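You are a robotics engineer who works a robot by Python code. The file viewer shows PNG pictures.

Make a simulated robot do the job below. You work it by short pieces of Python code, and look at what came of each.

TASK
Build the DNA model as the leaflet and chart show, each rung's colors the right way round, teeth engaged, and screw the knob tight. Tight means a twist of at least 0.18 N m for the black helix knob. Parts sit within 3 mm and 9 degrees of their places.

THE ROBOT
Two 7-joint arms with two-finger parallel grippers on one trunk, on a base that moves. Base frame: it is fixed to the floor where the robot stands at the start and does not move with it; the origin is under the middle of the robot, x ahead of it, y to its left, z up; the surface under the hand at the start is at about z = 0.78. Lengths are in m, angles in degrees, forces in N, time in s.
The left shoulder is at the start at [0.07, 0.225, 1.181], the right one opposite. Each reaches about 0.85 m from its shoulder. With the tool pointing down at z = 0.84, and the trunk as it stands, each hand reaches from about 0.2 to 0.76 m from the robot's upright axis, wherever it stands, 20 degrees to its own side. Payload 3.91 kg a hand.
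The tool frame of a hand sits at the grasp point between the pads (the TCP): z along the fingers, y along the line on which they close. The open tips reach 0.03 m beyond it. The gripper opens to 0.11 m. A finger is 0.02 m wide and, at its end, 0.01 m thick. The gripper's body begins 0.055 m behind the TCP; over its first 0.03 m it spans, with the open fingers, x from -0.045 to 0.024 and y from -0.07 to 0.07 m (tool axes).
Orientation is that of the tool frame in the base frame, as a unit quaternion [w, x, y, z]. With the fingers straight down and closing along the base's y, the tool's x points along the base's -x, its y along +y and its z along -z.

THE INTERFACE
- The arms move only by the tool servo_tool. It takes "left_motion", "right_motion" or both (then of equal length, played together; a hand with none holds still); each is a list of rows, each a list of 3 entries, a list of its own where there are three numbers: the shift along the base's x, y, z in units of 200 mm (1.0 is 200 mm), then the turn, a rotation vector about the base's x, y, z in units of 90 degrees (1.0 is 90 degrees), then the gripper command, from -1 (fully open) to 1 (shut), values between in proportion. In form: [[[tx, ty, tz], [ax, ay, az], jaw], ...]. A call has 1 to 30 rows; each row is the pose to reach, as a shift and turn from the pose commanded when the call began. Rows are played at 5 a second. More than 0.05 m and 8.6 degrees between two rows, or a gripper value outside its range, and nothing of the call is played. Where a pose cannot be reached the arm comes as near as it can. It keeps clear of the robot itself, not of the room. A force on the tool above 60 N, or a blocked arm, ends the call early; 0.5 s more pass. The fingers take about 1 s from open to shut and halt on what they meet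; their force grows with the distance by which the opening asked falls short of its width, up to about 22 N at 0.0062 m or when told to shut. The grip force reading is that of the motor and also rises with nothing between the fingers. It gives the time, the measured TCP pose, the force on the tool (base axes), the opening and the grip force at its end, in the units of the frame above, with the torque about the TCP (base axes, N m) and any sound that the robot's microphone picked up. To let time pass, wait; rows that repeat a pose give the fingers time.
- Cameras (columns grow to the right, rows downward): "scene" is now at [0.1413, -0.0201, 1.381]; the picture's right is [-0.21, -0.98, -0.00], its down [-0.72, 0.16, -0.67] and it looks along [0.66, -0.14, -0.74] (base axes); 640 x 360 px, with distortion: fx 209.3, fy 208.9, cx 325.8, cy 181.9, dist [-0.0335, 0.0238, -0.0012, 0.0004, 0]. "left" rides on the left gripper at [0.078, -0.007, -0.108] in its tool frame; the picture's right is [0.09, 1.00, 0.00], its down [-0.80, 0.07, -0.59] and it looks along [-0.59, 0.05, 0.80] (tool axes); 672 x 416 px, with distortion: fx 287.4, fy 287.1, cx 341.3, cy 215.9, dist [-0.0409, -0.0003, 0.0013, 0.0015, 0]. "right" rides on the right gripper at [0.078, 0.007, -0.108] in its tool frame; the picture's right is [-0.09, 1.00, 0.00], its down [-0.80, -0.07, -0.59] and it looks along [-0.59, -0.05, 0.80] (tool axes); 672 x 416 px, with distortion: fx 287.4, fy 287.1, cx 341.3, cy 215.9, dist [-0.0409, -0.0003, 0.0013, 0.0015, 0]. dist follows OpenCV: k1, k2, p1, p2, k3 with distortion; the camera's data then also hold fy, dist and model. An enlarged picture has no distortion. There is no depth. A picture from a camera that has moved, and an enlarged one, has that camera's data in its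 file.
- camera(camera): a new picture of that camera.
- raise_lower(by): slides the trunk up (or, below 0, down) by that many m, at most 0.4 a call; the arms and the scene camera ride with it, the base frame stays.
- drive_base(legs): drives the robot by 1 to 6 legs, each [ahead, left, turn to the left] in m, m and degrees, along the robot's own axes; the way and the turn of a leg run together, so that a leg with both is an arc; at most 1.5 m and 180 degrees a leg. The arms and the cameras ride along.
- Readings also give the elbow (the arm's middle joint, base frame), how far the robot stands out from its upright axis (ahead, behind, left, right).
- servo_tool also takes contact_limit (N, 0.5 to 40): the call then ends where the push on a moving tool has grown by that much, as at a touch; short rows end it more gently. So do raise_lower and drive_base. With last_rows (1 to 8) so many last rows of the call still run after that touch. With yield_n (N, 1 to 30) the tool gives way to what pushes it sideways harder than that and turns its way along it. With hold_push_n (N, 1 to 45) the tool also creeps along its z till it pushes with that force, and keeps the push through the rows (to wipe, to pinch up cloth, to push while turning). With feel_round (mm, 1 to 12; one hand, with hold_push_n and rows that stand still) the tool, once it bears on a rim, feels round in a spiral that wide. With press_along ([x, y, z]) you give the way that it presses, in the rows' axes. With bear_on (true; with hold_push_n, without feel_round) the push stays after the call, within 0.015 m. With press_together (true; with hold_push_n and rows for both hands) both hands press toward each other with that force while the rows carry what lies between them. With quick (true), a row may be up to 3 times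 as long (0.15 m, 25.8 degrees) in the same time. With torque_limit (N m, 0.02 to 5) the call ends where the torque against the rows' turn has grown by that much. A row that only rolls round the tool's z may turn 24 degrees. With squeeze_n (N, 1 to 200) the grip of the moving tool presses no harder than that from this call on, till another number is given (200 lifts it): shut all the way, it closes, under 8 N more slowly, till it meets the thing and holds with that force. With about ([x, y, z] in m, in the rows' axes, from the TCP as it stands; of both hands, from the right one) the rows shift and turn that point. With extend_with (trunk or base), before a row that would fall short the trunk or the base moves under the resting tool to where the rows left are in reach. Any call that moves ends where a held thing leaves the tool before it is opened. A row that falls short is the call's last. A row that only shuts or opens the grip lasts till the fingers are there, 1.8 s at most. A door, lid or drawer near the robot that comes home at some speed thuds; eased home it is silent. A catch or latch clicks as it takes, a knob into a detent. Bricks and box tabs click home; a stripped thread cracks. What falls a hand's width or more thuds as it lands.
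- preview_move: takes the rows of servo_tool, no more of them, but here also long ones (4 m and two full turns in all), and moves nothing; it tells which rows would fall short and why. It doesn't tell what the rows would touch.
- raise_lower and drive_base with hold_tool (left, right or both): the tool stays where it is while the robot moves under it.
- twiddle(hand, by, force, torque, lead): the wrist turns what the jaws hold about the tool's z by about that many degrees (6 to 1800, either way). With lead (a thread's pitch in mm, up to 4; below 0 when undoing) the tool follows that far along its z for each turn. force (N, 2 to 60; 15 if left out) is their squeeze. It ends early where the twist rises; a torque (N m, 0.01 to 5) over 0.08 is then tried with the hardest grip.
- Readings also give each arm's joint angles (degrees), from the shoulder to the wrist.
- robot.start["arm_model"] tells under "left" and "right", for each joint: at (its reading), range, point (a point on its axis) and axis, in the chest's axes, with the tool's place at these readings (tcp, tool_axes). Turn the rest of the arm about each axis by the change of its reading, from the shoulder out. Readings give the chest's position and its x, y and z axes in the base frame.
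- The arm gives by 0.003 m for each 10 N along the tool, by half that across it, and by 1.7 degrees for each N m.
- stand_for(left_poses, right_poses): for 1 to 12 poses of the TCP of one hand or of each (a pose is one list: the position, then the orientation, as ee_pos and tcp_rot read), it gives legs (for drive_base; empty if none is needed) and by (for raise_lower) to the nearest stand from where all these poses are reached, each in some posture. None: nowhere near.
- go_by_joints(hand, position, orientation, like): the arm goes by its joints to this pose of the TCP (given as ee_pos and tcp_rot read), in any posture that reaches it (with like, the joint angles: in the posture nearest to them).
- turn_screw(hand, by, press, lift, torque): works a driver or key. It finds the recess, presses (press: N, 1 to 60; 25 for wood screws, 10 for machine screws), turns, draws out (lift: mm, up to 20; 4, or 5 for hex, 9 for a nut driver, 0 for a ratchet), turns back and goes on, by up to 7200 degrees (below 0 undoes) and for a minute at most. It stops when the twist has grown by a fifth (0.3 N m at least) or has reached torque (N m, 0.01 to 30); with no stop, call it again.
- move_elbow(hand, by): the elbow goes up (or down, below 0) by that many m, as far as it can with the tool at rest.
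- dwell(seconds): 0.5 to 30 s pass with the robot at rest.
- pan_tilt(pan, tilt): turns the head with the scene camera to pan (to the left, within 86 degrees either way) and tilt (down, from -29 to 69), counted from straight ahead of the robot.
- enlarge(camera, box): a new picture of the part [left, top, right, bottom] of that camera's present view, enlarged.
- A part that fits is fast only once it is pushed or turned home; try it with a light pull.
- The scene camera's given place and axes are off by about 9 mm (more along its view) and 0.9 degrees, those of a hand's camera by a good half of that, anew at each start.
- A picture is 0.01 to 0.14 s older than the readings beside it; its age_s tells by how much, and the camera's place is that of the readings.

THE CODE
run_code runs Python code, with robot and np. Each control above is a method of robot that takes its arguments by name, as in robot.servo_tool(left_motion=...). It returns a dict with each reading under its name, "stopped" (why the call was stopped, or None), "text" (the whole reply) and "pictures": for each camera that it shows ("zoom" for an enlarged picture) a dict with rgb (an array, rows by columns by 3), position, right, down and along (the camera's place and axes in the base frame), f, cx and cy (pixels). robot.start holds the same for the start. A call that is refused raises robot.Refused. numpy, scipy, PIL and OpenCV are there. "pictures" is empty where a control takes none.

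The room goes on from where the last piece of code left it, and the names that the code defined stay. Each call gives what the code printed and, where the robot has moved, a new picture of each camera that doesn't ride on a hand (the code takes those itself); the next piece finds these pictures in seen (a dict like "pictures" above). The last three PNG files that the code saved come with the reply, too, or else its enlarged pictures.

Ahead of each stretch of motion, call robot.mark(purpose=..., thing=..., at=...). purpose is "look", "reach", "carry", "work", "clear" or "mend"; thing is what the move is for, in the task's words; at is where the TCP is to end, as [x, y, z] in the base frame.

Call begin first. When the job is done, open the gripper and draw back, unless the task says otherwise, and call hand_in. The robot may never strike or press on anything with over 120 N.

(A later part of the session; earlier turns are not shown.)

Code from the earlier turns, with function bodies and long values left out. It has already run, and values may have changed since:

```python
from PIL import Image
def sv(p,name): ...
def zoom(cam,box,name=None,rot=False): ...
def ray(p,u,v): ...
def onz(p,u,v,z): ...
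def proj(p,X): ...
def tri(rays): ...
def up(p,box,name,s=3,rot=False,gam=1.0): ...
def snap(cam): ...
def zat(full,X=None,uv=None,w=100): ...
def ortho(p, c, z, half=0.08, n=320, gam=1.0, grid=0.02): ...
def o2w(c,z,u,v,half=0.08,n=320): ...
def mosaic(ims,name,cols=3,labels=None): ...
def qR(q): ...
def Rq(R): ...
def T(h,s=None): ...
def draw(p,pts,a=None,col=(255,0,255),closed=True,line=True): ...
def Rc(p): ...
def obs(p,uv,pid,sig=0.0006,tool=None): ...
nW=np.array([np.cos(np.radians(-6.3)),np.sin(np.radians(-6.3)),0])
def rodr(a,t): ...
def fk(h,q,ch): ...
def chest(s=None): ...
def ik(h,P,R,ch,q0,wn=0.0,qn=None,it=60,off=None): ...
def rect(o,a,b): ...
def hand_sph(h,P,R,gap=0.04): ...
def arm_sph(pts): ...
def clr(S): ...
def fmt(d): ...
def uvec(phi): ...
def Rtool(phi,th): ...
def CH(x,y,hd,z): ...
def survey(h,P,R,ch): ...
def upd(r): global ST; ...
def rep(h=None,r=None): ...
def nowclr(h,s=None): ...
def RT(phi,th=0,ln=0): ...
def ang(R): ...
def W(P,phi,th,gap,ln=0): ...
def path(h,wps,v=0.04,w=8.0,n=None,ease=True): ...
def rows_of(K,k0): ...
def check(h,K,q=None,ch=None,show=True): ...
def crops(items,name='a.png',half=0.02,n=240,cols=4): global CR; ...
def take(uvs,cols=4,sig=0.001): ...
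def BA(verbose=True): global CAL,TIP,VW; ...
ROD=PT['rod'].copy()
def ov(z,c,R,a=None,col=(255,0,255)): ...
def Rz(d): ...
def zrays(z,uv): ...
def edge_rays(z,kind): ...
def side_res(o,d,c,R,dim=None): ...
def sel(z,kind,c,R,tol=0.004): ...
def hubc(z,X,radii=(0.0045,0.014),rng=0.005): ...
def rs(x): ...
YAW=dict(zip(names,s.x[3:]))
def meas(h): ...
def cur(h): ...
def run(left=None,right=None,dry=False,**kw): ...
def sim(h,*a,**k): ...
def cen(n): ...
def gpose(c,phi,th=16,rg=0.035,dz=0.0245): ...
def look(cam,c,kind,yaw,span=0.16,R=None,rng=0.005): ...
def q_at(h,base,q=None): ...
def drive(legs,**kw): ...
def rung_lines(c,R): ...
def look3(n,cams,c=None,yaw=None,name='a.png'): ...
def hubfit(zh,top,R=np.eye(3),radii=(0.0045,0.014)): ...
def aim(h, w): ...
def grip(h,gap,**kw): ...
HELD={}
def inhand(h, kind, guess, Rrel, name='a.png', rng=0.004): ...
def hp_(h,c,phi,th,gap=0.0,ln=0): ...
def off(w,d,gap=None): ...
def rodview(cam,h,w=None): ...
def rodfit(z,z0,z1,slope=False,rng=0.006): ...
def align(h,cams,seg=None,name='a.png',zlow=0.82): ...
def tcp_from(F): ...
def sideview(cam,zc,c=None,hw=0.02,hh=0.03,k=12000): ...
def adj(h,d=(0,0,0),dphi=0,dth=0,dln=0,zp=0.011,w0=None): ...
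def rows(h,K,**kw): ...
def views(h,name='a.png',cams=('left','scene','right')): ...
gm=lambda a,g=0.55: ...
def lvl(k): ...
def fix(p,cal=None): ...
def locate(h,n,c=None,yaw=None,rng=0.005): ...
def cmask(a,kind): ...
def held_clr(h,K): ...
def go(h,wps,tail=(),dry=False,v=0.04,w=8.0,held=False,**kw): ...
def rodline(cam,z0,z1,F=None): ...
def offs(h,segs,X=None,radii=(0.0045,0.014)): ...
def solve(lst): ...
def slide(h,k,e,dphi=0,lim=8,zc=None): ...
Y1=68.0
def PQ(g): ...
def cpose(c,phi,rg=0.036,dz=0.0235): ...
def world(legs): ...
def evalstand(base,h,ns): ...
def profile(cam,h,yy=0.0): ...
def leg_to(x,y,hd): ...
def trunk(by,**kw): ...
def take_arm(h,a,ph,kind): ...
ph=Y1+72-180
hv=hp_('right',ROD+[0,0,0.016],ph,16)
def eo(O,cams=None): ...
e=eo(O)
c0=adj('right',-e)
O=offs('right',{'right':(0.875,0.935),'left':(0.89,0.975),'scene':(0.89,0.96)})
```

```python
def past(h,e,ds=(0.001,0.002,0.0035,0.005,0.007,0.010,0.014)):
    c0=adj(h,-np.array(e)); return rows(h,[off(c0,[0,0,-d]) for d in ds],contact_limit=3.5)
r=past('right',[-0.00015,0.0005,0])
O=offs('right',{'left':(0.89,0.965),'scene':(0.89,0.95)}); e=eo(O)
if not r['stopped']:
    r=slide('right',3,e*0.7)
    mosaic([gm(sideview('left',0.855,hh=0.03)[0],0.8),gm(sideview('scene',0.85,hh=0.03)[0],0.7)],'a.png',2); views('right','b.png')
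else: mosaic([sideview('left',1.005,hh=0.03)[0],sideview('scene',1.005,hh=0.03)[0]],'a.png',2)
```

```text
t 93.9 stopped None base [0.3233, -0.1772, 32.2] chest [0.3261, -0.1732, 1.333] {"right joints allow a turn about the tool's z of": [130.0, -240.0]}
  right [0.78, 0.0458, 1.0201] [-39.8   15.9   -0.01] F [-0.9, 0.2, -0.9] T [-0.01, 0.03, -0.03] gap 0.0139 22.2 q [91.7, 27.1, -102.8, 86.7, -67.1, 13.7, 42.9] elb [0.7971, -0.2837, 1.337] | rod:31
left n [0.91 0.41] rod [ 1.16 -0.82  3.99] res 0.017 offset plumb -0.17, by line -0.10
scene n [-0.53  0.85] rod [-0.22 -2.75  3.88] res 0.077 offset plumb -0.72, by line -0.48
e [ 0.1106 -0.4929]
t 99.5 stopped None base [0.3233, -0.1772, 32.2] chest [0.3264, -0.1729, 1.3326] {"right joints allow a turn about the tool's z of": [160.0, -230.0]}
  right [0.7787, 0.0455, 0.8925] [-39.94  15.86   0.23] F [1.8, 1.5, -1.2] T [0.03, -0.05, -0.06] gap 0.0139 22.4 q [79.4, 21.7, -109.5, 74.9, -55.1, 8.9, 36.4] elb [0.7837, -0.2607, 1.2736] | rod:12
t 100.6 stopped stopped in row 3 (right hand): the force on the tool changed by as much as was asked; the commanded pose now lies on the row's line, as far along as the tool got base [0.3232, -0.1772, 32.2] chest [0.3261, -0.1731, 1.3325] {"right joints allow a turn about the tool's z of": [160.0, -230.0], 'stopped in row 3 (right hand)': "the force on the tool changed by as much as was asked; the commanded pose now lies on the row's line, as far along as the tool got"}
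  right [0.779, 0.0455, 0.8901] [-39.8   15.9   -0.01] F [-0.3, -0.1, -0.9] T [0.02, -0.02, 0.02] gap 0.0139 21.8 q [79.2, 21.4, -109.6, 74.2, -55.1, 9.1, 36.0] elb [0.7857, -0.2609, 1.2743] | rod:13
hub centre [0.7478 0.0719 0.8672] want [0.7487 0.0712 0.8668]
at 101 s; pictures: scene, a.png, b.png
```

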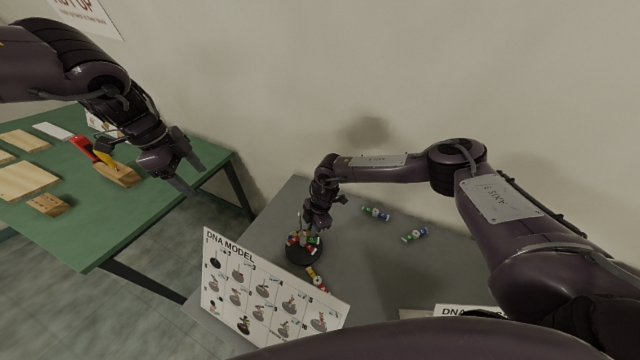

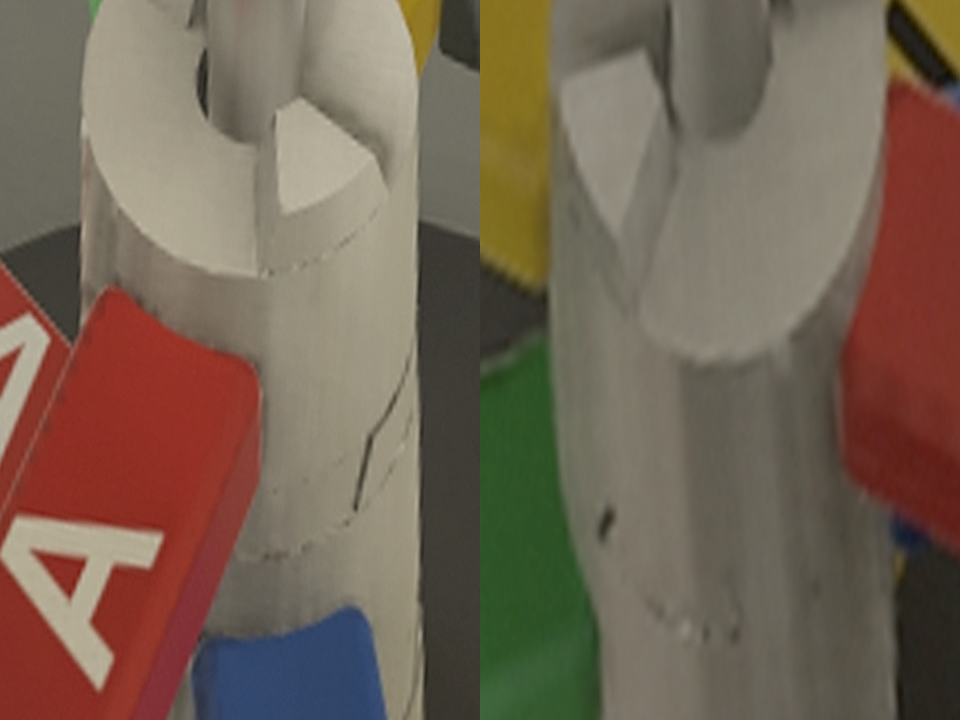

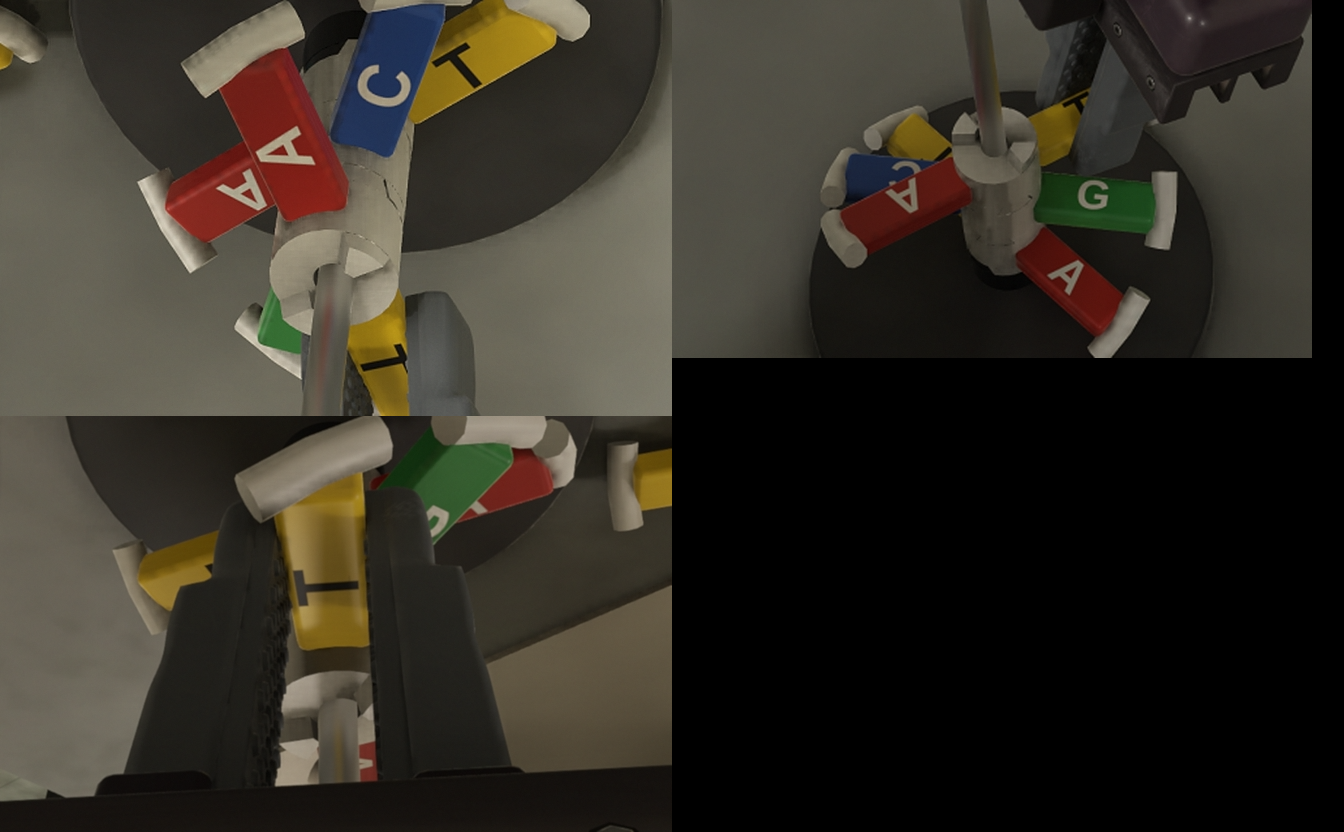

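```python
P,R=T('right'); F=snap('scene'); z=fix(zat(F,uv=proj(fix(F),P+R@[0.03,0,-0.09])[0],w=90)); a=gm(z['rgb'],0.6).copy()
t=np.linspace(0,6.283,40)
for zz,col in ((-0.11,(0,255,0)),(-0.125,(0,255,255))): draw(z,[P+R@np.array([0.036*np.cos(k),0.036*np.sin(k),zz]) for k in t],a,col)
draw(z,[P+R@np.array([0.036,0,zz]) for zz in (0.03,-0.1)],a,(255,0,255))
draw(z,[P+R@np.array(v) for v in [(0.024,0.06,-0.1),(0.024,-0.06,-0.1),(0.024,-0.06,-0.055),(0.024,0.06,-0.055)]],a,(255,255,0))
Image.fromarray(a).resize((1280,716),Image.BICUBIC).save('a.png')
STACK=3
_clr=clr
def clr(S):
    d=_clr(S); X=S[:,:3]; r=S[:,3]; m=9
    for k in range(1,STACK+1):
        u=uvec(Y1+36*(k-1)); v=X-lvl(k); m=min(m,(np.linalg.norm(v-np.clip(v@u,-0.05,0.05)[:,None]*u,axis=1)-r-0.013).min())
    d['stack']=m; return d
phm=YAW['AT_mid2']-180; gm_=cpose(cen('AT_mid2'),phm,0.0355,0.0235)[0]
c0=cur('right'); up1=off(c0,-0.04*RT(*c0[3:6])[:,2],0.036)
wpm=[up1,W([0.765,-0.025,0.925],-72,10,0.036),W([0.695,-0.03,0.885],-112,2,0.036),W(gm_+[0,-0.002,0.035],phm,0,0.036)]
K=path('right',wpm,0.03,7)
for i in range(2,len(K),2): print(K[i][:4],fmt(clr(hand_sph('right',K[i][:3],RT(*K[i][3:6])))))
q=check('right',K); q=check('right',[W(gm_,phm,0,0.036)],q)
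```

```text
[  0.7835   0.0157   0.928  -46.5658] rod:37 stack:44
[  0.7749  -0.0112   0.9268 -59.7341] rod:55 stack:52
[  0.7641  -0.0252   0.9248 -72.8915] rod:62 stack:61
[  0.7466  -0.0278   0.9181 -86.0237] rod:60 stack:63
[  0.7229  -0.0294   0.9049 -99.1421] rod:61 stack:63
[   0.6944   -0.03      0.8845 -112.2628] leaflet:75 lribs:66 rod:69 stack:64
[   0.6699   -0.002     0.8536 -120.8057] leaflet:55 lribs:34 rod:61 stack:42
right 16 rows; ikerr 0.0002 leaflet:41 lribs:28 rod:16 stack:21 qend [  66.   17. -102.   88.  -69.  -22.  133.] elb [ 0.7619 -0.2482  1.2091]
right 1 rows; ikerr 0.0 leaflet:49 lribs:21 rod:45 stack:30 qend [  63.   15. -105.   81.  -64.  -23.  129.] elb [ 0.7521 -0.242   1.1938]
at 101 s; pictures: a.png
```

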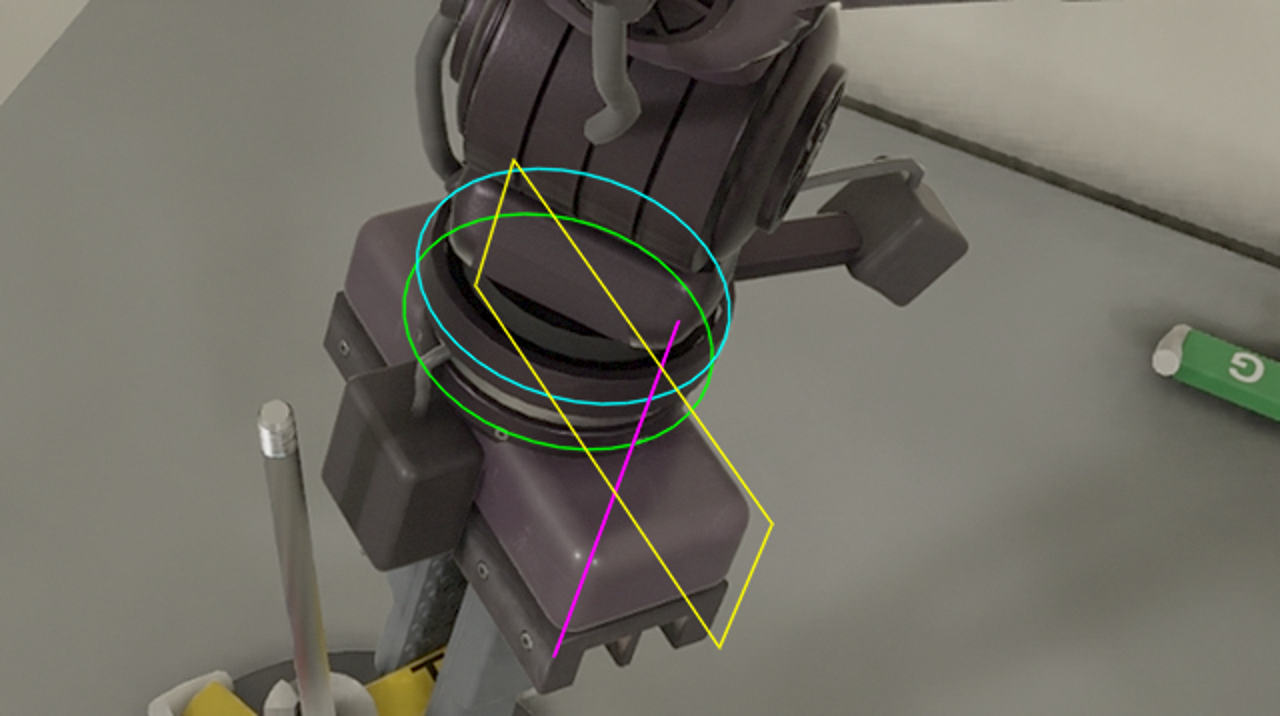

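```python
for uv in [(737,250),(850,232),(737,279)]:
    o_,d_=ray(z,uv[0]/2,uv[1]/2); o_=R.T@(o_-P); d_=R.T@d_; print([o_+d_*(yy-o_[1])/d_[1] for yy in (0.003,0.009)])
robot.mark(purpose='clear',thing='rung 3',at=up1[:3].tolist())
grip('right',0.036)
robot.mark(purpose='reach',thing='rung 4 (A-T), by its yellow arm',at=gm_.tolist())
r=go('right',wpm,tail=[wpm[-1]],v=0.025,w=6.5)
a=locate('right','AT_mid2'); b=look('scene',lvl(3),'AT',Y1+72)
mosaic([a['im'],a['imh'],b['im'],snap('left')['rgb']],'a.png',2)
```

```text
[array([ 0.0434,  0.003 , -0.1244]), array([ 0.0369,  0.009 , -0.1324])]
[array([ 0.0783,  0.003 , -0.1198]), array([ 0.0712,  0.009 , -0.1279])]
[array([ 0.047 ,  0.003 , -0.1135]), array([ 0.0404,  0.009 , -0.1217])]
t 101.6 stopped None base [0.3233, -0.1772, 32.2] chest [0.326, -0.1732, 1.3326] {'left_mean force': [0.09, -0.16, 0.13], 'right_mean force': [0.07, 0.06, 0.11], "right joints allow a turn about the tool's z of": [160.0, -230.0]}
  right [0.7791, 0.0455, 0.8904] [-39.8   15.79   0.03] F [0.2, -0.1, 0.0] T [0.02, 0.02, 0.01] gap 0.0359 0.0 q [79.2, 21.3, -109.6, 74.1, -55.2, 9.2, 36.0] elb [0.785, -0.2574, 1.2724] | rod:13 stack:14
right 18 rows; ikerr 0.0002 leaflet:41 lribs:28 rod:15 stack:23 qend [  66.   17. -102.   87.  -69.  -22.  133.] elb [ 0.7618 -0.2483  1.2091]
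every row is in reach
t 105.4 stopped None base [0.3233, -0.1772, 32.2] chest [0.3248, -0.1732, 1.3322] {"right joints allow a turn about the tool's z of": [50.0, -330.0]}
  right [0.6625, 0.0052, 0.8481] [-122.26    0.      0.  ] F [0.5, -0.1, 0.4] T [0.04, 0.02, 0.01] gap 0.0359 0.1 q [65.4, 17.3, -101.8, 88.4, -69.7, -23.2, 133.5] elb [0.7606, -0.249, 1.2059] | leaflet:37 lribs:25 rod:58 stack:40
  meas-cmd [-3.03  0.77  0.8  -0.12  0.    0.  ]
right centre [ 0.6454 -0.0228  0.7888] yaw 57.84 armdz -0.25 res 0.17 295
by size [ 0.6453 -0.023   0.7897]
scene centre [0.7437 0.0666 0.8668] yaw 140.0 armdz 0.0 res 0.0 0
at 105 s; pictures: scene, a.png
```

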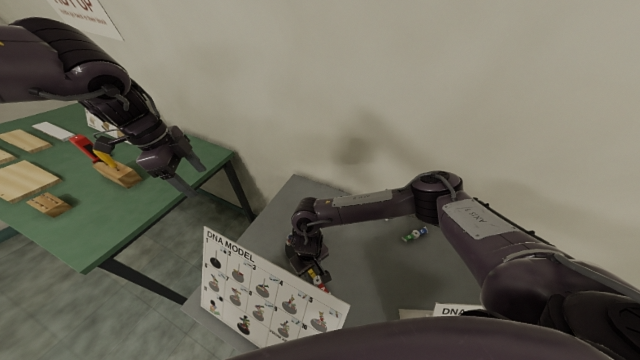

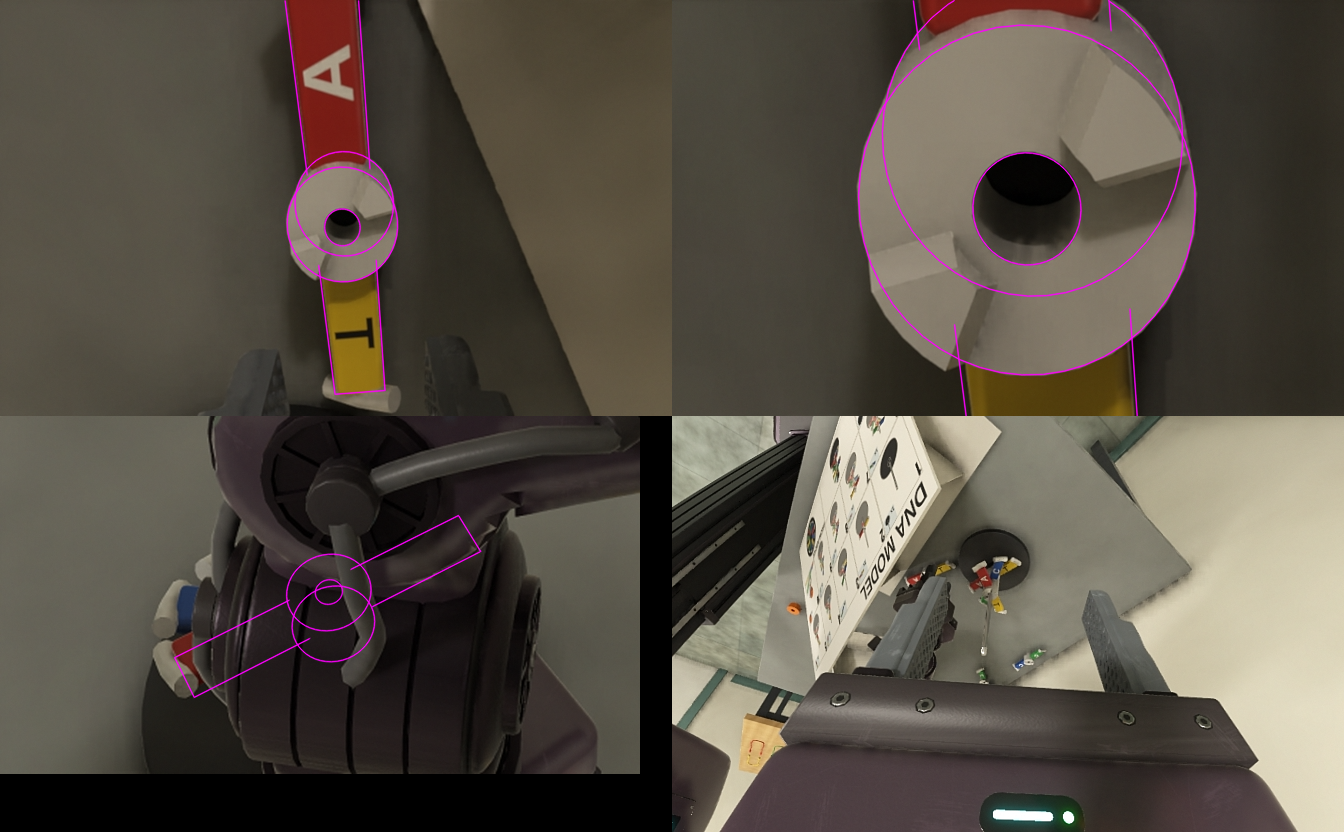

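```python
RC=RT(0,0).T
def take_up(h,c,ph,kind,rg=0.0355,dz=0.0235,gap=0.036):
    g=aim(h,W(cpose(c,ph,rg,dz)[0],ph,0,gap)); want=np.array([rg,0,dz])
    run(**{h:[g]},v=0.016); i0=inhand(h,kind,want,RC,None); c_open=HELD[h]['c'].copy()
    if np.linalg.norm(c_open-want)>0.0045 or c_open[0]>0.038: mosaic(i0,'a.png',2); raise Exception('off')
    grip(h,0.0); i1=inhand(h,kind,c_open,RC,None); return i0+i1
ims=take_up('right',a['cc'],a['yaw']-180,'AT'); mosaic(ims,'a.png',2)
ph=Y1+108; c0=cur('right'); hv=hp_('right',ROD+[0,0,0.016],ph,0)
wp4=[off(c0,[0.001,-0.001,0.035]),W([0.735,-0.085,0.93],-95,0,0),W([0.775,-0.1,1.07],0,0,0),W([0.785,-0.03,1.085],100,0,0),off(hv,[0,0,0.02])]
go('right',wp4,tail=[off(hv,[0,0,d]) for d in (0.012,0.005,0,0)],held=True,dry=True)
```

```text
t 106.6 stopped None base [0.3233, -0.1772, 32.2] chest [0.3249, -0.1732, 1.3322] {"right joints allow a turn about the tool's z of": [220.0, -330.0]}
  right [0.6682, 0.0061, 0.8126] [-122.    0.    0.] F [-1.0, -0.3, 0.6] T [0.03, 0.01, 0.01] gap 0.0359 0.1 q [62.3, 15.6, -103.6, 82.4, -65.0, -23.9, 128.7] elb [0.7515, -0.2443, 1.1907] | leaflet:50 lribs:24 rod:44 stack:28
  meas-cmd right [ 0.92 -0.32  0.64  0.15  0.    0.  ]
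in hand [35.4546  0.1582 23.8222] dyaw,pitch [-0.02 -1.5 ] res 0.2 world [ 0.6493 -0.0239  0.7888]
t 107.6 stopped None base [0.3233, -0.1772, 32.2] chest [0.3249, -0.1732, 1.3322] {'left_mean force': [0.24, 0.12, 0.0], 'right_mean force': [-0.11, -0.05, 0.13], "right joints allow a turn about the tool's z of": [220.0, -330.0]}
  right [0.6656, 0.0077, 0.8137] [-122.    0.    0.] F [0.4, 0.1, 0.4] T [-0.01, -0.03, 0.02] gap 0.0141 22.6 q [62.4, 15.6, -103.5, 82.2, -65.1, -23.8, 128.7] elb [0.7515, -0.2443, 1.1907] | leaflet:47 lribs:21 rod:45 stack:34
in hand [36.0113  0.1508 23.9731] dyaw,pitch [0.46 3.34] res 0.24 world [ 0.6464 -0.0228  0.7897]
right 45 rows; ikerr 0.0002 leaflet:45 lribs:27 rod:45 stack:33 qend [ 105.   11. -116.   80.  -70.   18. -165.] elb [ 0.7655 -0.208   1.4015]
held lribs:21 rod:20 stack:27
every row is in reach
at 108 s; pictures: scene, a.png
```

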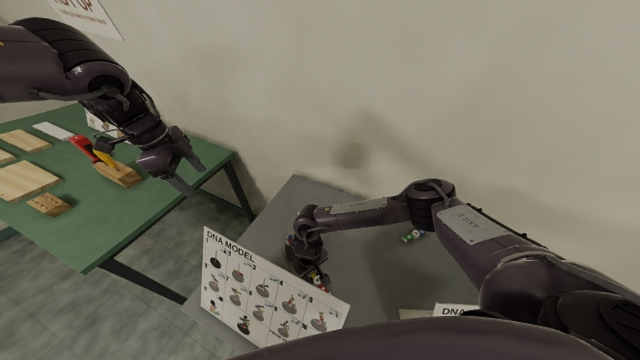

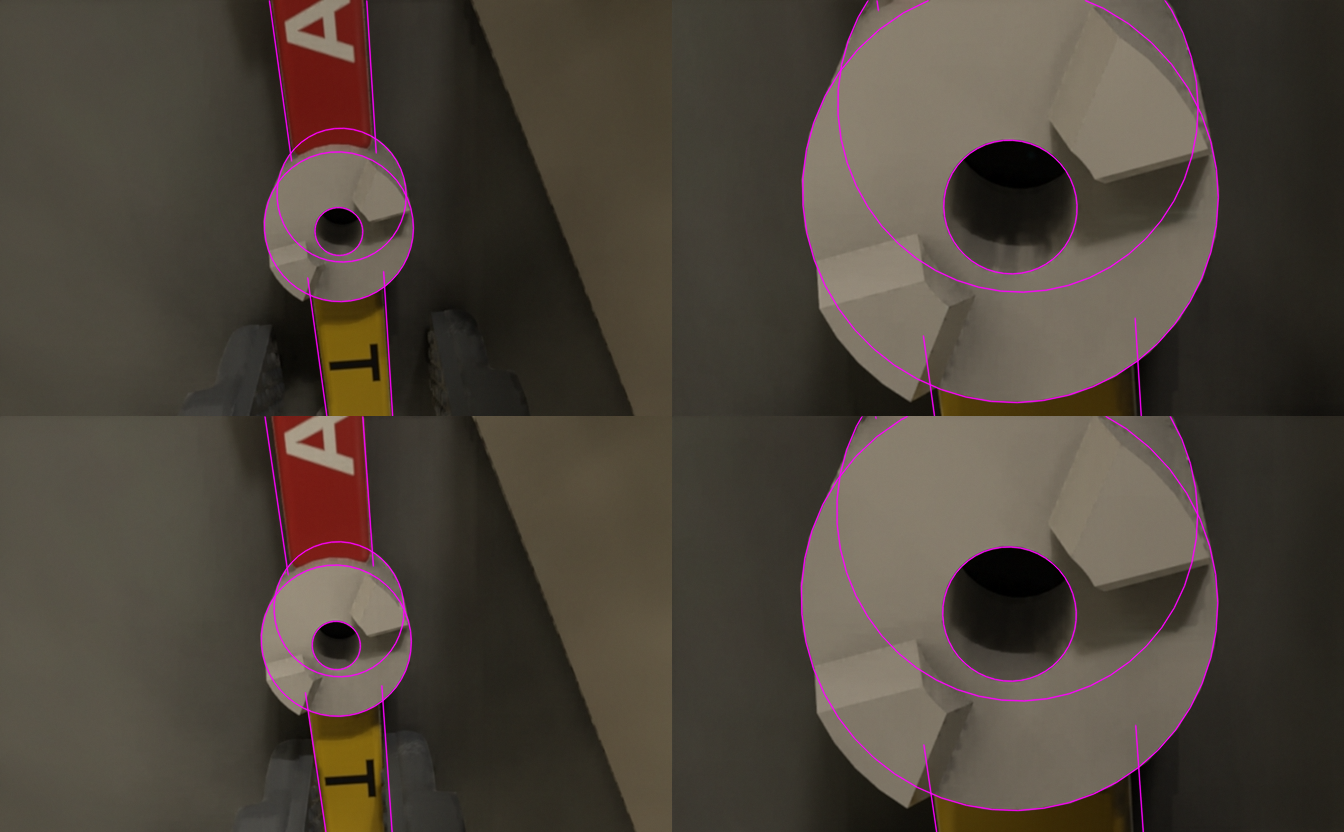

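```python
HELD['right']['R']=RC
robot.mark(purpose='carry',thing='rung 4 (A-T) onto the rod',at=hp_('right',lvl(4),ph,0)[:3].tolist())
r=go('right',wp4,tail=[off(hv,[0,0,d]) for d in (0.012,0.005,0,0)],w=8.4)
e=align('right',['left','scene'],seg={'left':(0.92,0.985),'scene':(0.9,0.97)})
O=offs('right',{'left':(0.90,0.985),'scene':(0.90,0.97)}); eo(O)
mosaic([sideview('left',1.015,hh=0.03)[0],sideview('scene',1.015,hh=0.03)[0],rodview('right','right',130)[0]['rgb']],'b.png',3)
```

```text
right 43 rows; ikerr 0.0002 leaflet:45 lribs:27 rod:45 stack:33 qend [ 105.   11. -116.   80.  -70.   18. -165.] elb [ 0.7656 -0.2081  1.4014]
every row is in reach
t 114.0 stopped None base [0.3233, -0.1772, 32.2] chest [0.3252, -0.1731, 1.332] {"right joints allow a turn about the tool's z of": [270.0, -90.0]}
  right [0.7828, -0.0212, 1.0864] [108.96   0.23   0.12] F [0.4, 1.0, -0.4] T [-0.05, 0.03, 0.0] gap 0.0141 21.9 q [119.0, 25.5, -123.6, 104.1, -64.4, 20.2, -91.6] elb [0.7728, -0.2952, 1.4562] | 
t 116.7 stopped None base [0.3233, -0.1772, 32.2] chest [0.3263, -0.172, 1.3311] {"right joints allow a turn about the tool's z of": [340.0, -30.0]}
  right [0.7839, 0.0694, 1.0538] [176.1    0.22  -0.24] F [0.9, -0.5, 0.2] T [0.0, -0.01, -0.01] gap 0.0141 21.7 q [116.8, 5.3, -131.9, 86.5, -52.1, 28.3, -153.1] elb [0.7383, -0.1931, 1.4586] | rod:45
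  meas-cmd [-0.7   0.81  1.22  0.1   0.22 -0.24]
left n [0.91 0.42] rod 0.45 width 8.0 hub-rod -1.43
scene n [-0.52  0.85] rod -0.15 width 7.9 hub-rod 1.57
offset mm [-1.8826  0.6842] resid [-0.  0.] tri top [0.7475 0.0725 1.0389] model [0.748  0.072  1.0407]
rung yaw 175.79 camera-side arm rises 0.12 res 0.3
left n [0.91 0.42] rod [0.55 0.84 3.96] res 0.04 offset plumb -1.52, by line -1.60
scene n [-0.52  0.85] rod [-0.22 -0.38  3.95] res 0.045 offset plumb 1.64, by line 1.68
e [-2.081   0.6901]
at 117 s; pictures: scene, a.png
```

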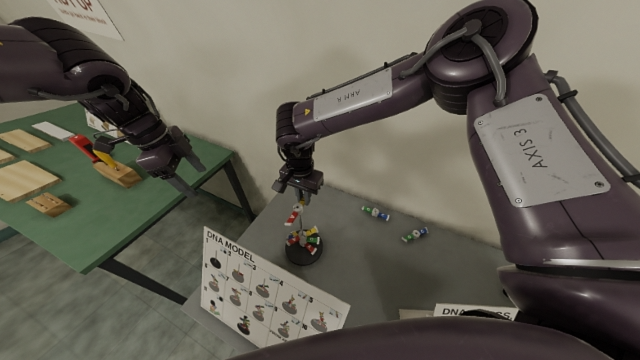

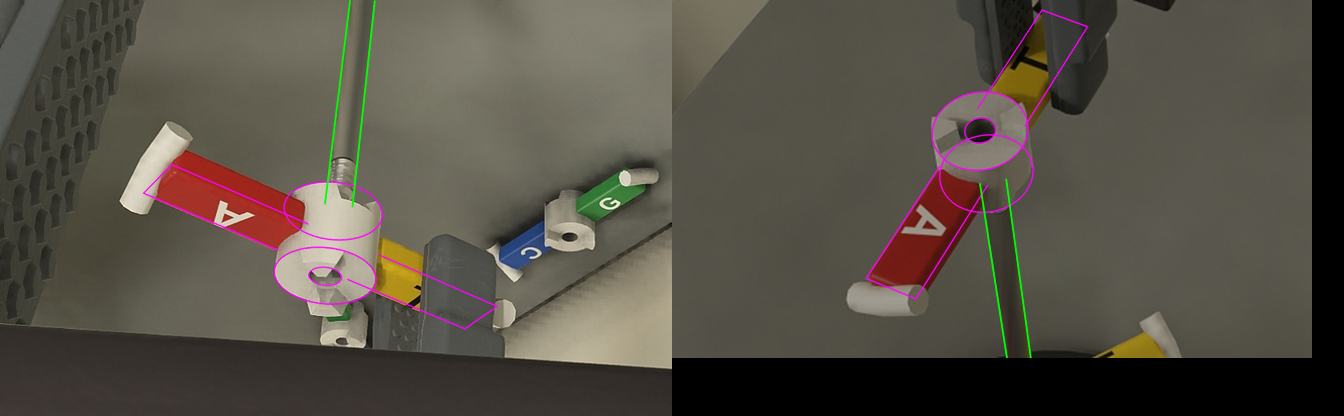

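```python
def onto(h,e,ztop,dphi=0,dth=0,zend=1.0225):
    c0=adj(h,-np.array(e),dphi=dphi,dth=dth); D=ztop-zend
    return rows(h,[off(c0,[0,0,-d]) for d in [0.001]+list(np.linspace(0.003,D,int(np.ceil((D-0.003)/0.0045))+1))],contact_limit=4)
r=onto('right',[-0.0016,0.00055,0],1.0392)
O=offs('right',{'left':(0.90,0.975),'scene':(0.90,0.96)}); eo(O)
def sv3(zc=1.005): 
    ims=[sideview('left',zc,hh=0.025)[0],sideview('scene',zc,hh=0.025)[0],rodview('right','right',130)[0]['rgb'][:,96:576]]; mosaic(ims,'a.png',3)
sv3()
```

```text
t 118.4 stopped None base [0.3233, -0.1772, 32.2] chest [0.3264, -0.1723, 1.3311] {"right joints allow a turn about the tool's z of": [340.0, -30.0]}
  right [0.7861, 0.0685, 1.0375] [176.1    0.22  -0.24] F [-0.5, -0.2, 0.1] T [0.01, -0.03, -0.02] gap 0.0141 22.5 q [114.8, 5.0, -132.8, 85.7, -51.0, 26.9, -153.2] elb [0.7431, -0.1933, 1.4466] | rod:35
left n [0.91 0.42] rod [0.54 1.23 3.96] res 0.038 offset plumb -0.36, by line -0.47
scene n [-0.53  0.85] rod [-0.29  0.68  3.96] res 0.044 offset plumb 0.04, by line -0.03
e [-0.3901 -0.2751]
at 118 s; pictures: scene, a.png
```

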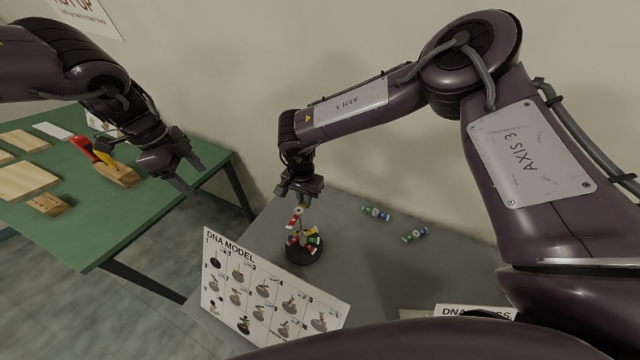

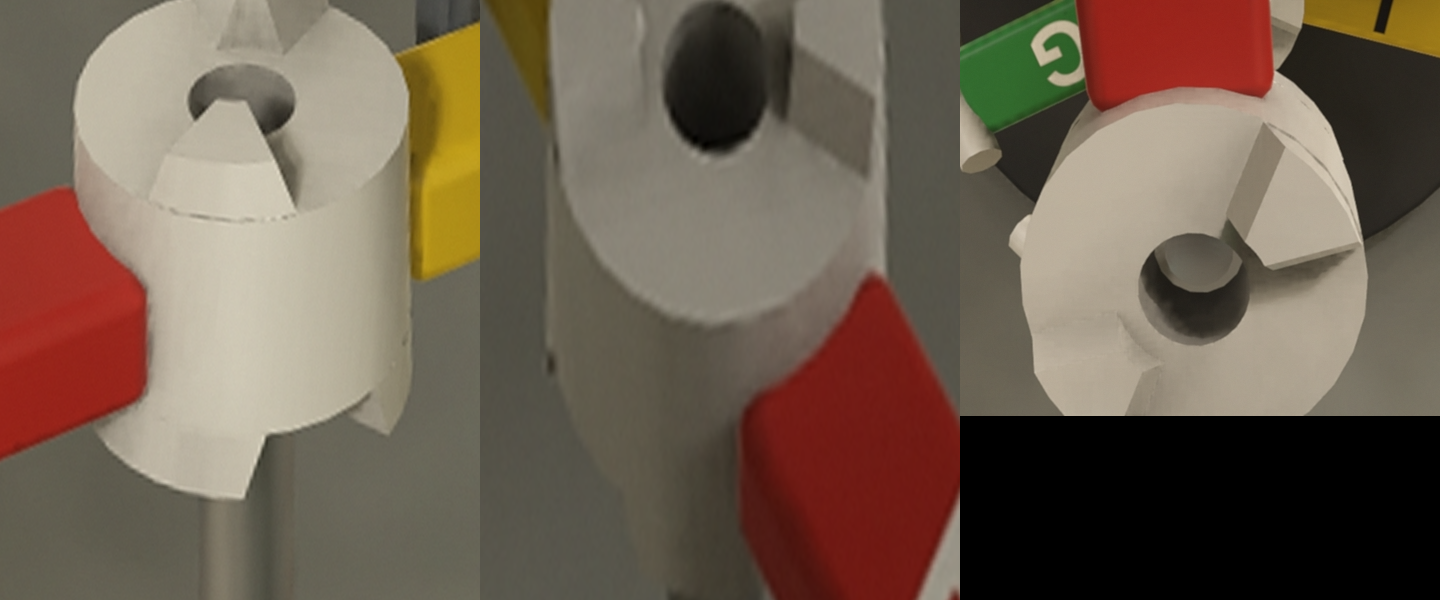

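```python
def finish(h,k,e,segs,ds=None,dphi=0):
    r=past(h,e) if ds is None else past(h,e,ds)
    O=offs(h,segs); e=eo(O)
    if not r['stopped']:
        r=slide(h,k,np.clip(e*0.7,-0.0004,0.0004),dphi); zc=lvl(k)[2]-0.014
        mosaic([gm(sideview('left',zc,hh=0.025)[0],0.8),gm(sideview('scene',zc-0.005,hh=0.025)[0],0.7),rodview('scene',h)[0]['rgb'][:,80:560]],'a.png',3)
    else: sv3()
    return r
r=finish('right',4,[-0.0002,-0.00017,0],{'left':(0.90,0.96),'scene':(0.90,0.945)})
```

```text
t 120.2 stopped None base [0.3233, -0.1772, 32.2] chest [0.3264, -0.1722, 1.3311] {"right joints allow a turn about the tool's z of": [340.0, -30.0]}
  right [0.7867, 0.069, 1.0217] [176.1    0.11  -0.12] F [-0.7, -0.7, 0.3] T [0.01, -0.03, 0.01] gap 0.0141 22.3 q [112.9, 4.4, -133.5, 84.6, -50.1, 25.9, -153.3] elb [0.7461, -0.1902, 1.4392] | rod:28
left n [0.91 0.42] rod [0.51 0.84 3.98] res 0.041 offset plumb 0.25, by line 0.18
scene n [-0.52  0.85] rod [-0.36  4.19  3.88] res 0.075 offset plumb 0.45, by line 0.08
e [0.123  0.1756]
t 124.9 stopped None base [0.3233, -0.1772, 32.2] chest [0.3264, -0.1721, 1.3311] {"right joints allow a turn about the tool's z of": [360.0, -20.0]}
  right [0.7867, 0.0692, 0.9154] [176.1    0.22  -0.24] F [0.4, -0.4, 0.3] T [0.02, -0.01, 0.03] gap 0.0141 22.2 q [99.1, 0.1, -138.7, 75.2, -43.8, 19.5, -154.5] elb [0.7497, -0.1602, 1.3612] | rod:3 stack:31
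t 126.2 stopped stopped in row 4 (right hand): the force on the tool changed by as much as was asked; the commanded pose now lies on the row's line, as far along as the tool got base [0.3233, -0.1772, 32.2] chest [0.3263, -0.1722, 1.3311] {"right joints allow a turn about the tool's z of": [360.0, -20.0], 'stopped in row 4 (right hand)': "the force on the tool changed by as much as was asked; the commanded pose now lies on the row's line, as far along as the tool got"}
  right [0.7852, 0.0681, 0.9131] [175.99   0.11  -0.12] F [0.1, 0.4, -0.1] T [0.0, 0.03, 0.0] gap 0.0141 22.6 q [98.8, 0.0, -138.8, 75.0, -43.7, 19.5, -154.5] elb [0.7466, -0.1607, 1.3625] | rod:1 stack:28
hub centre [0.7493 0.0708 0.8891] want [0.7487 0.0712 0.8888]
at 126 s; pictures: scene, a.png
```

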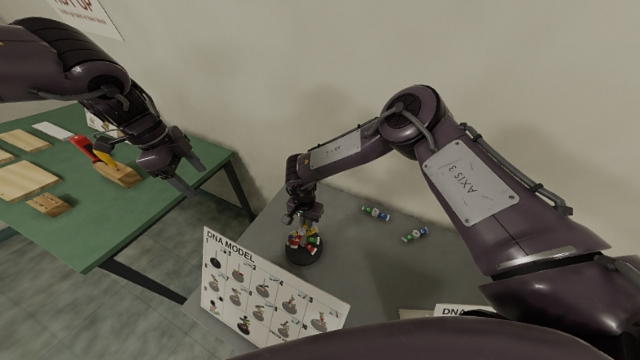

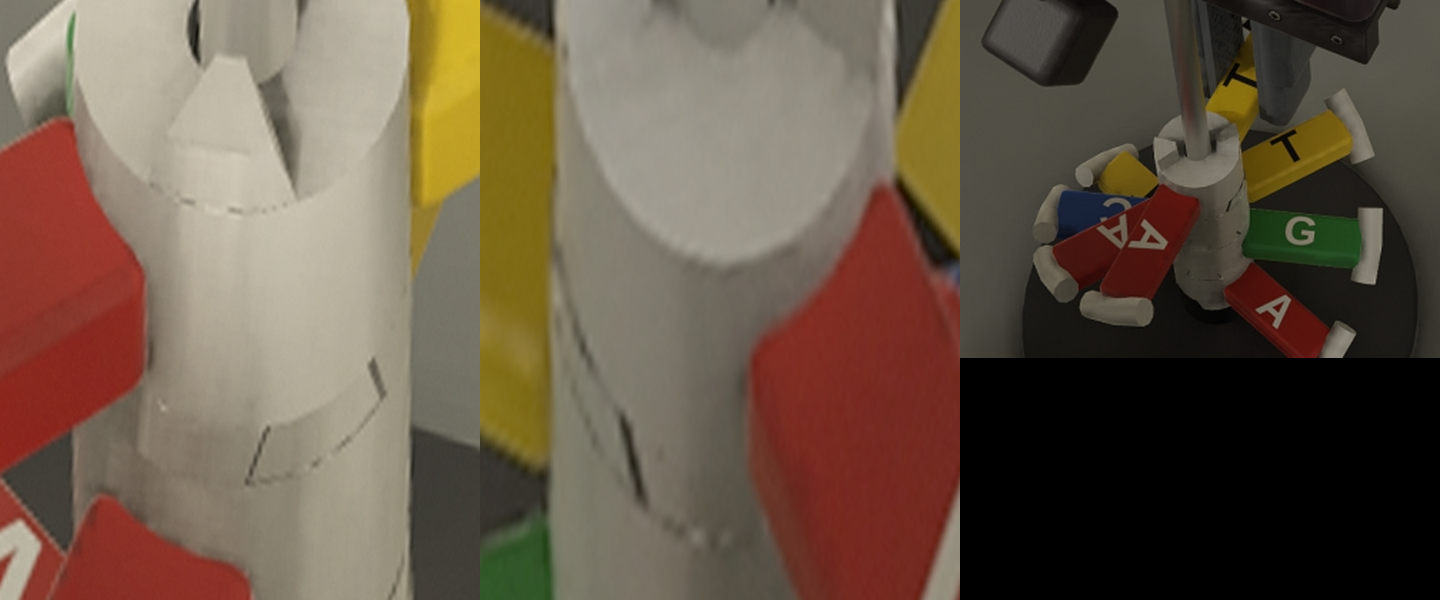

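```python
STACK=4
P,R=T('right'); F=fix(snap('right'))
for uv in [(123,277),(563,254),(74,342),(620,325)]:
    o_,d_=ray(F,*uv); o_=R.T@(o_-P); d_=R.T@d_; print(uv,[o_+d_*(xx-o_[0])/d_[0] for xx in (0.024,0.022)])
Fs=snap('scene'); z=fix(zat(Fs,uv=proj(fix(Fs),cen('GC_far'))[0],w=70)); a=ortho(z,cen('GC_far'),0.7778,0.08,640)
b=look('scene',cen('GC_far'),'GC',YAW['GC_far'])
Fl=snap('left'); z2=fix(zat(Fl,uv=proj(fix(Fl),cen('GC_far'))[0],w=70)); a2=ortho(z2,cen('GC_far'),0.7778,0.08,640); b2=look('left',cen('GC_far'),'GC',YAW['GC_far'])
mosaic([a,a2],'a.png',2)
phf=YAW['GC_far']-180
for ln in (5,-5): print(ln,RT(phf,0,ln)[:,2]@nW)
```

```text
(123, 277) [array([ 0.024 , -0.0529, -0.0564]), array([ 0.022 , -0.0553, -0.0544])]
(563, 254) [array([ 0.024 ,  0.0524, -0.0569]), array([ 0.022 ,  0.0543, -0.055 ])]
(74, 342) [array([ 0.024 , -0.0526, -0.0741]), array([ 0.022 , -0.055 , -0.0729])]
(620, 325) [array([ 0.024 ,  0.052 , -0.0751]), array([ 0.022 ,  0.0538, -0.0739])]
scene centre [ 0.9925 -0.1554  0.7888] yaw 82.5 armdz -1.05 res 0.16 171
left centre [ 0.9967 -0.152   0.7888] yaw 99.36 armdz 0.14 res 0.7 61
5 0.08714649989019933
-5 -0.08714649989019933
at 126 s; pictures: a.png
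```

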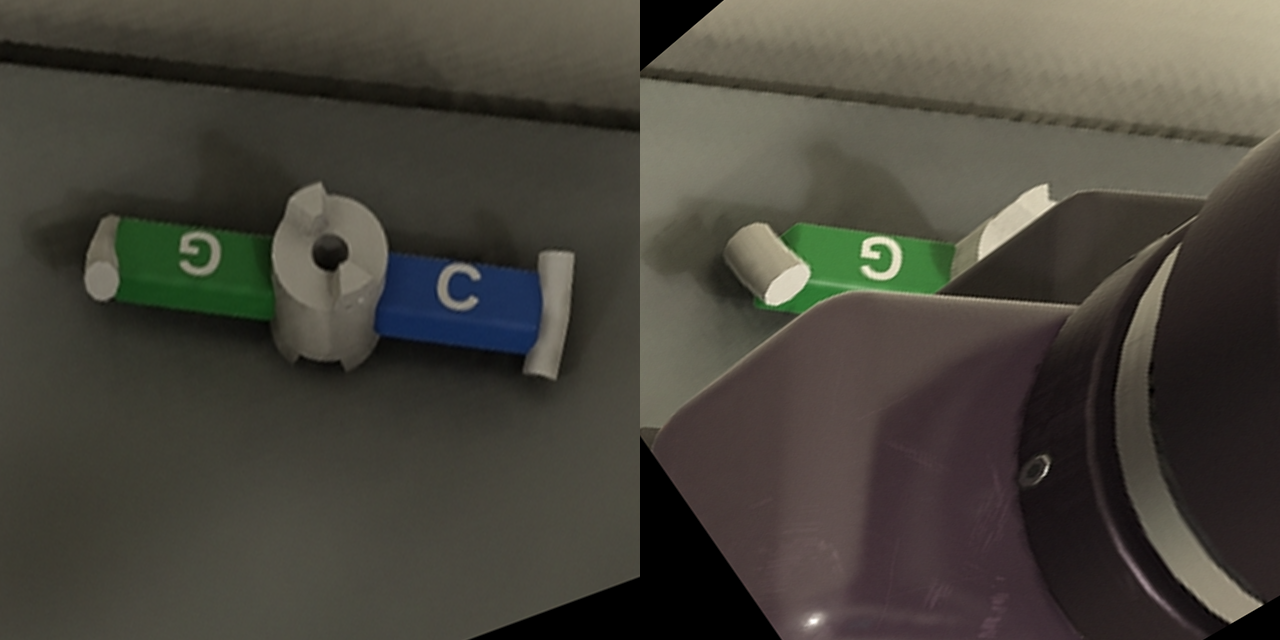

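```python
c0=cur('right'); up1=off(c0,[0.004,0,0.03],0.036)
robot.mark(purpose='clear',thing='rung 4',at=up1[:3].tolist())
grip('right',0.036)
LN=3.5; phf=82.7-180; gf=W(cen('GC_far')-RT(phf,0,LN)@[0.0355,0,0.0235],phf,0,0.036,LN)
robot.mark(purpose='reach',thing='rung 5 (C-G) by the wall, by its green arm',at=gf[:3].tolist())
pre=off(gf,[-0.008,0,0.035])
r=go('right',[up1,W([0.85,0.01,0.97],160,0,0.036),W([0.89,-0.08,0.93],-40,0,0.036,2),off(pre,[-0.015,0,0.01])],tail=[off(pre,[-0.007,0,0.005]),pre,pre],w=8.4)
if r:
    a=locate('right','GC_far'); b=look('scene',lvl(4),'AT',Y1+108)
    mosaic([a['im'],snap('right')['rgb'],b['im'],zat(snap('left'),X=cur('right')[:3]+[0,0,0.02],w=140)['rgb']],'a.png',2)
```

```text
t 126.9 stopped None base [0.3233, -0.1772, 32.2] chest [0.3263, -0.1722, 1.3311] {'left_mean force': [0.15, -0.44, -0.09], 'right_mean force': [-0.1, -0.1, 0.01], "right joints allow a turn about the tool's z of": [360.0, -20.0]}
  right [0.7849, 0.0677, 0.9135] [176.1   0.    0. ] F [-0.4, 0.6, 0.9] T [-0.03, 0.01, 0.01] gap 0.036 0.0 q [98.8, 0.0, -138.8, 75.0, -43.7, 19.5, -154.6] elb [0.7507, -0.161, 1.3649] | rod:1 stack:14
right 39 rows; ikerr 0.0002 wall:12 rod:9 stack:31 qend [  71.   27. -101.   42.  -62.   -0.   56.] elb [ 0.7831 -0.2918  1.2364]
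every row is in reach
t 133.9 stopped None base [0.3233, -0.1772, 32.2] chest [0.3266, -0.1732, 1.3324] {"right joints allow a turn about the tool's z of": [140.0, -230.0]}
  right [0.9026, -0.0897, 0.9192] [-55.54  -0.01   1.95] F [0.2, 0.4, 0.6] T [-0.01, 0.02, 0.04] gap 0.036 0.0 q [77.5, 38.8, -98.6, 76.8, -70.0, -7.0, 35.0] elb [0.7929, -0.3502, 1.2759] | 
t 135.9 stopped None base [0.3233, -0.1772, 32.2] chest [0.3269, -0.173, 1.3325] {"right joints allow a turn about the tool's z of": [360.0, -260.0]}
  right [0.9873, -0.117, 0.848] [-97.22   0.13   3.32] F [0.0, -0.2, 0.7] T [0.0, 0.0, 0.04] gap 0.036 0.3 q [69.4, 28.2, -96.6, 43.1, -63.4, -3.5, 54.9] elb [0.7838, -0.3048, 1.2319] | wall:12
  meas-cmd [ 0.04  1.63  0.71  0.08  0.13 -0.18]
right centre [ 0.9935 -0.1533  0.7888] yaw 82.36 armdz -0.62 res 0.22 297
by size [ 0.9933 -0.1535  0.7896]
scene centre [0.7482 0.0706 0.8888] yaw 175.81 armdz 0.42 res 0.27 159
at 136 s; pictures: scene, a.png
```

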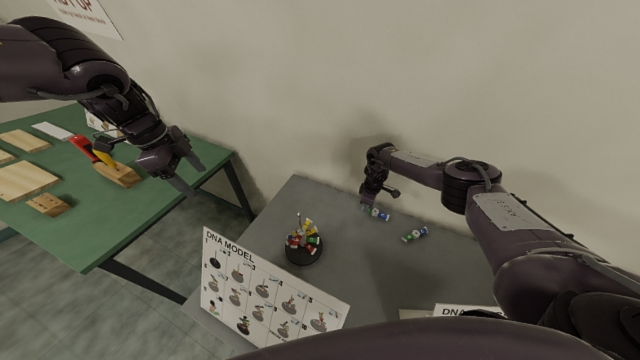

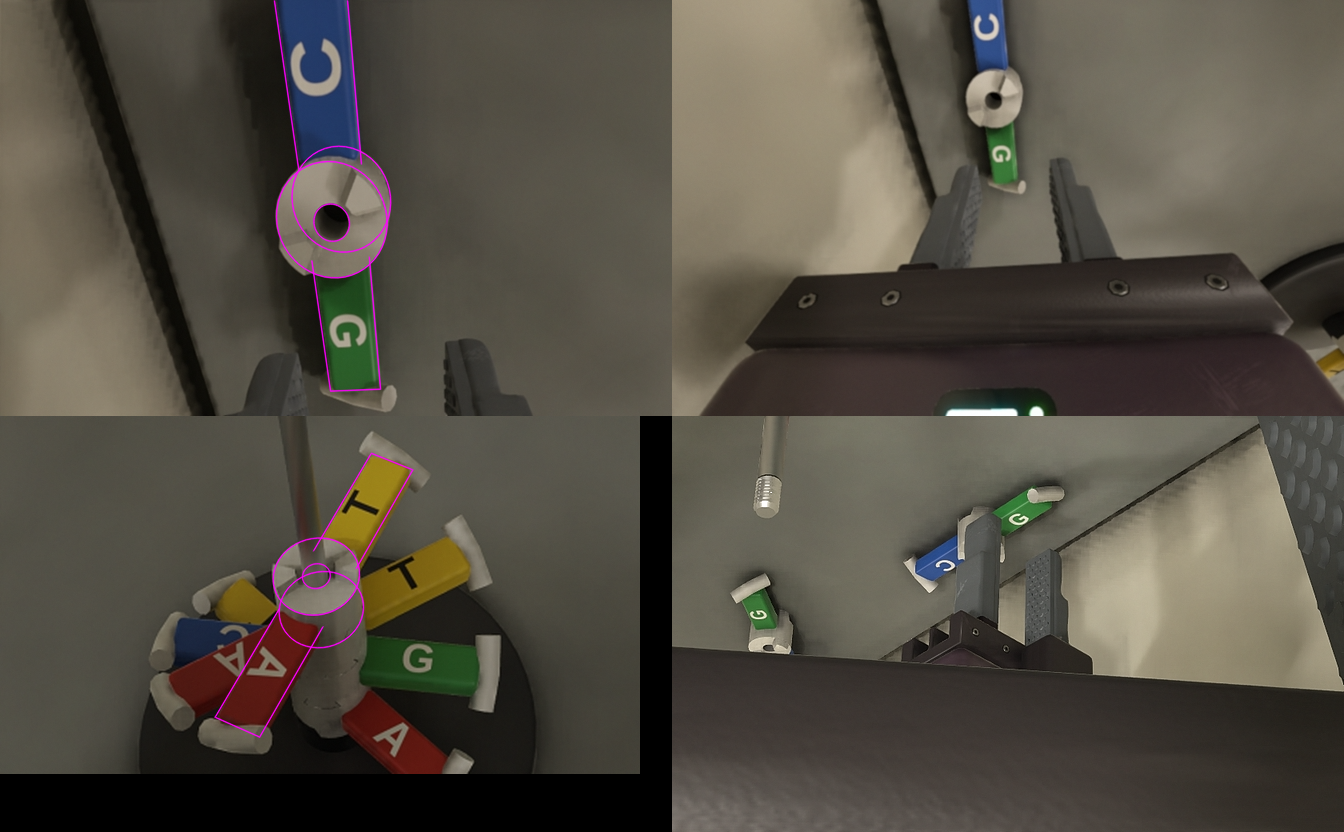

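```python
phf=a['yaw']-180; RL=RT(0,0,LN).T; want=np.array([0.0355,0,0.0242])
g=aim('right',W(a['cc']-0.001*nW-RT(phf,0,LN)@want,phf,0,0.036,LN))
r=run(right=[g],v=0.006,ease=False,contact_limit=4)
i0=inhand('right','GC',want,RL,None); c_open=HELD['right']['c'].copy()
if not r['stopped']:
    grip('right',0.0); i1=inhand('right','GC',c_open,RL,None); mosaic(i0+i1,'a.png',2)
```

```text
t 138.3 stopped None base [0.3233, -0.1772, 32.2] chest [0.3266, -0.1734, 1.3325] {"right joints allow a turn about the tool's z of": [360.0, -260.0]}
  right [0.9964, -0.1179, 0.8139] [-97.79   0.07   3.41] F [0.8, -0.5, -1.2] T [0.0, 0.0, -0.01] gap 0.036 0.1 q [66.1, 20.6, -98.5, 28.1, -59.8, 1.2, 49.8] elb [0.7685, -0.2656, 1.2152] | wall:3
  meas-cmd right [ 0.78  1.65  1.24 -0.15  0.07 -0.09]
in hand [34.925  -0.9266 24.7537] dyaw,pitch [-0.56 -0.46] res 0.32 world [ 0.994  -0.1528  0.7892]
t 139.1 stopped None base [0.3233, -0.1772, 32.2] chest [0.3266, -0.1733, 1.3325] {'left_mean force': [-0.19, -0.02, -0.35], 'right_mean force': [-0.24, 0.01, -0.01], "right joints allow a turn about the tool's z of": [360.0, -260.0]}
  right [0.9965, -0.1176, 0.8143] [-97.79  -0.02   3.33] F [-1.0, -0.3, 0.3] T [0.02, -0.03, 0.02] gap 0.0142 21.9 q [66.2, 20.5, -98.5, 27.8, -59.9, 1.3, 49.8] elb [0.7678, -0.2662, 1.215] | wall:3
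in hand [35.3655  0.5572 24.6549] dyaw,pitch [ 2.41 15.57] res 0.13 world [ 0.9926 -0.1528  0.7897]
at 139 s; pictures: scene, a.png
```

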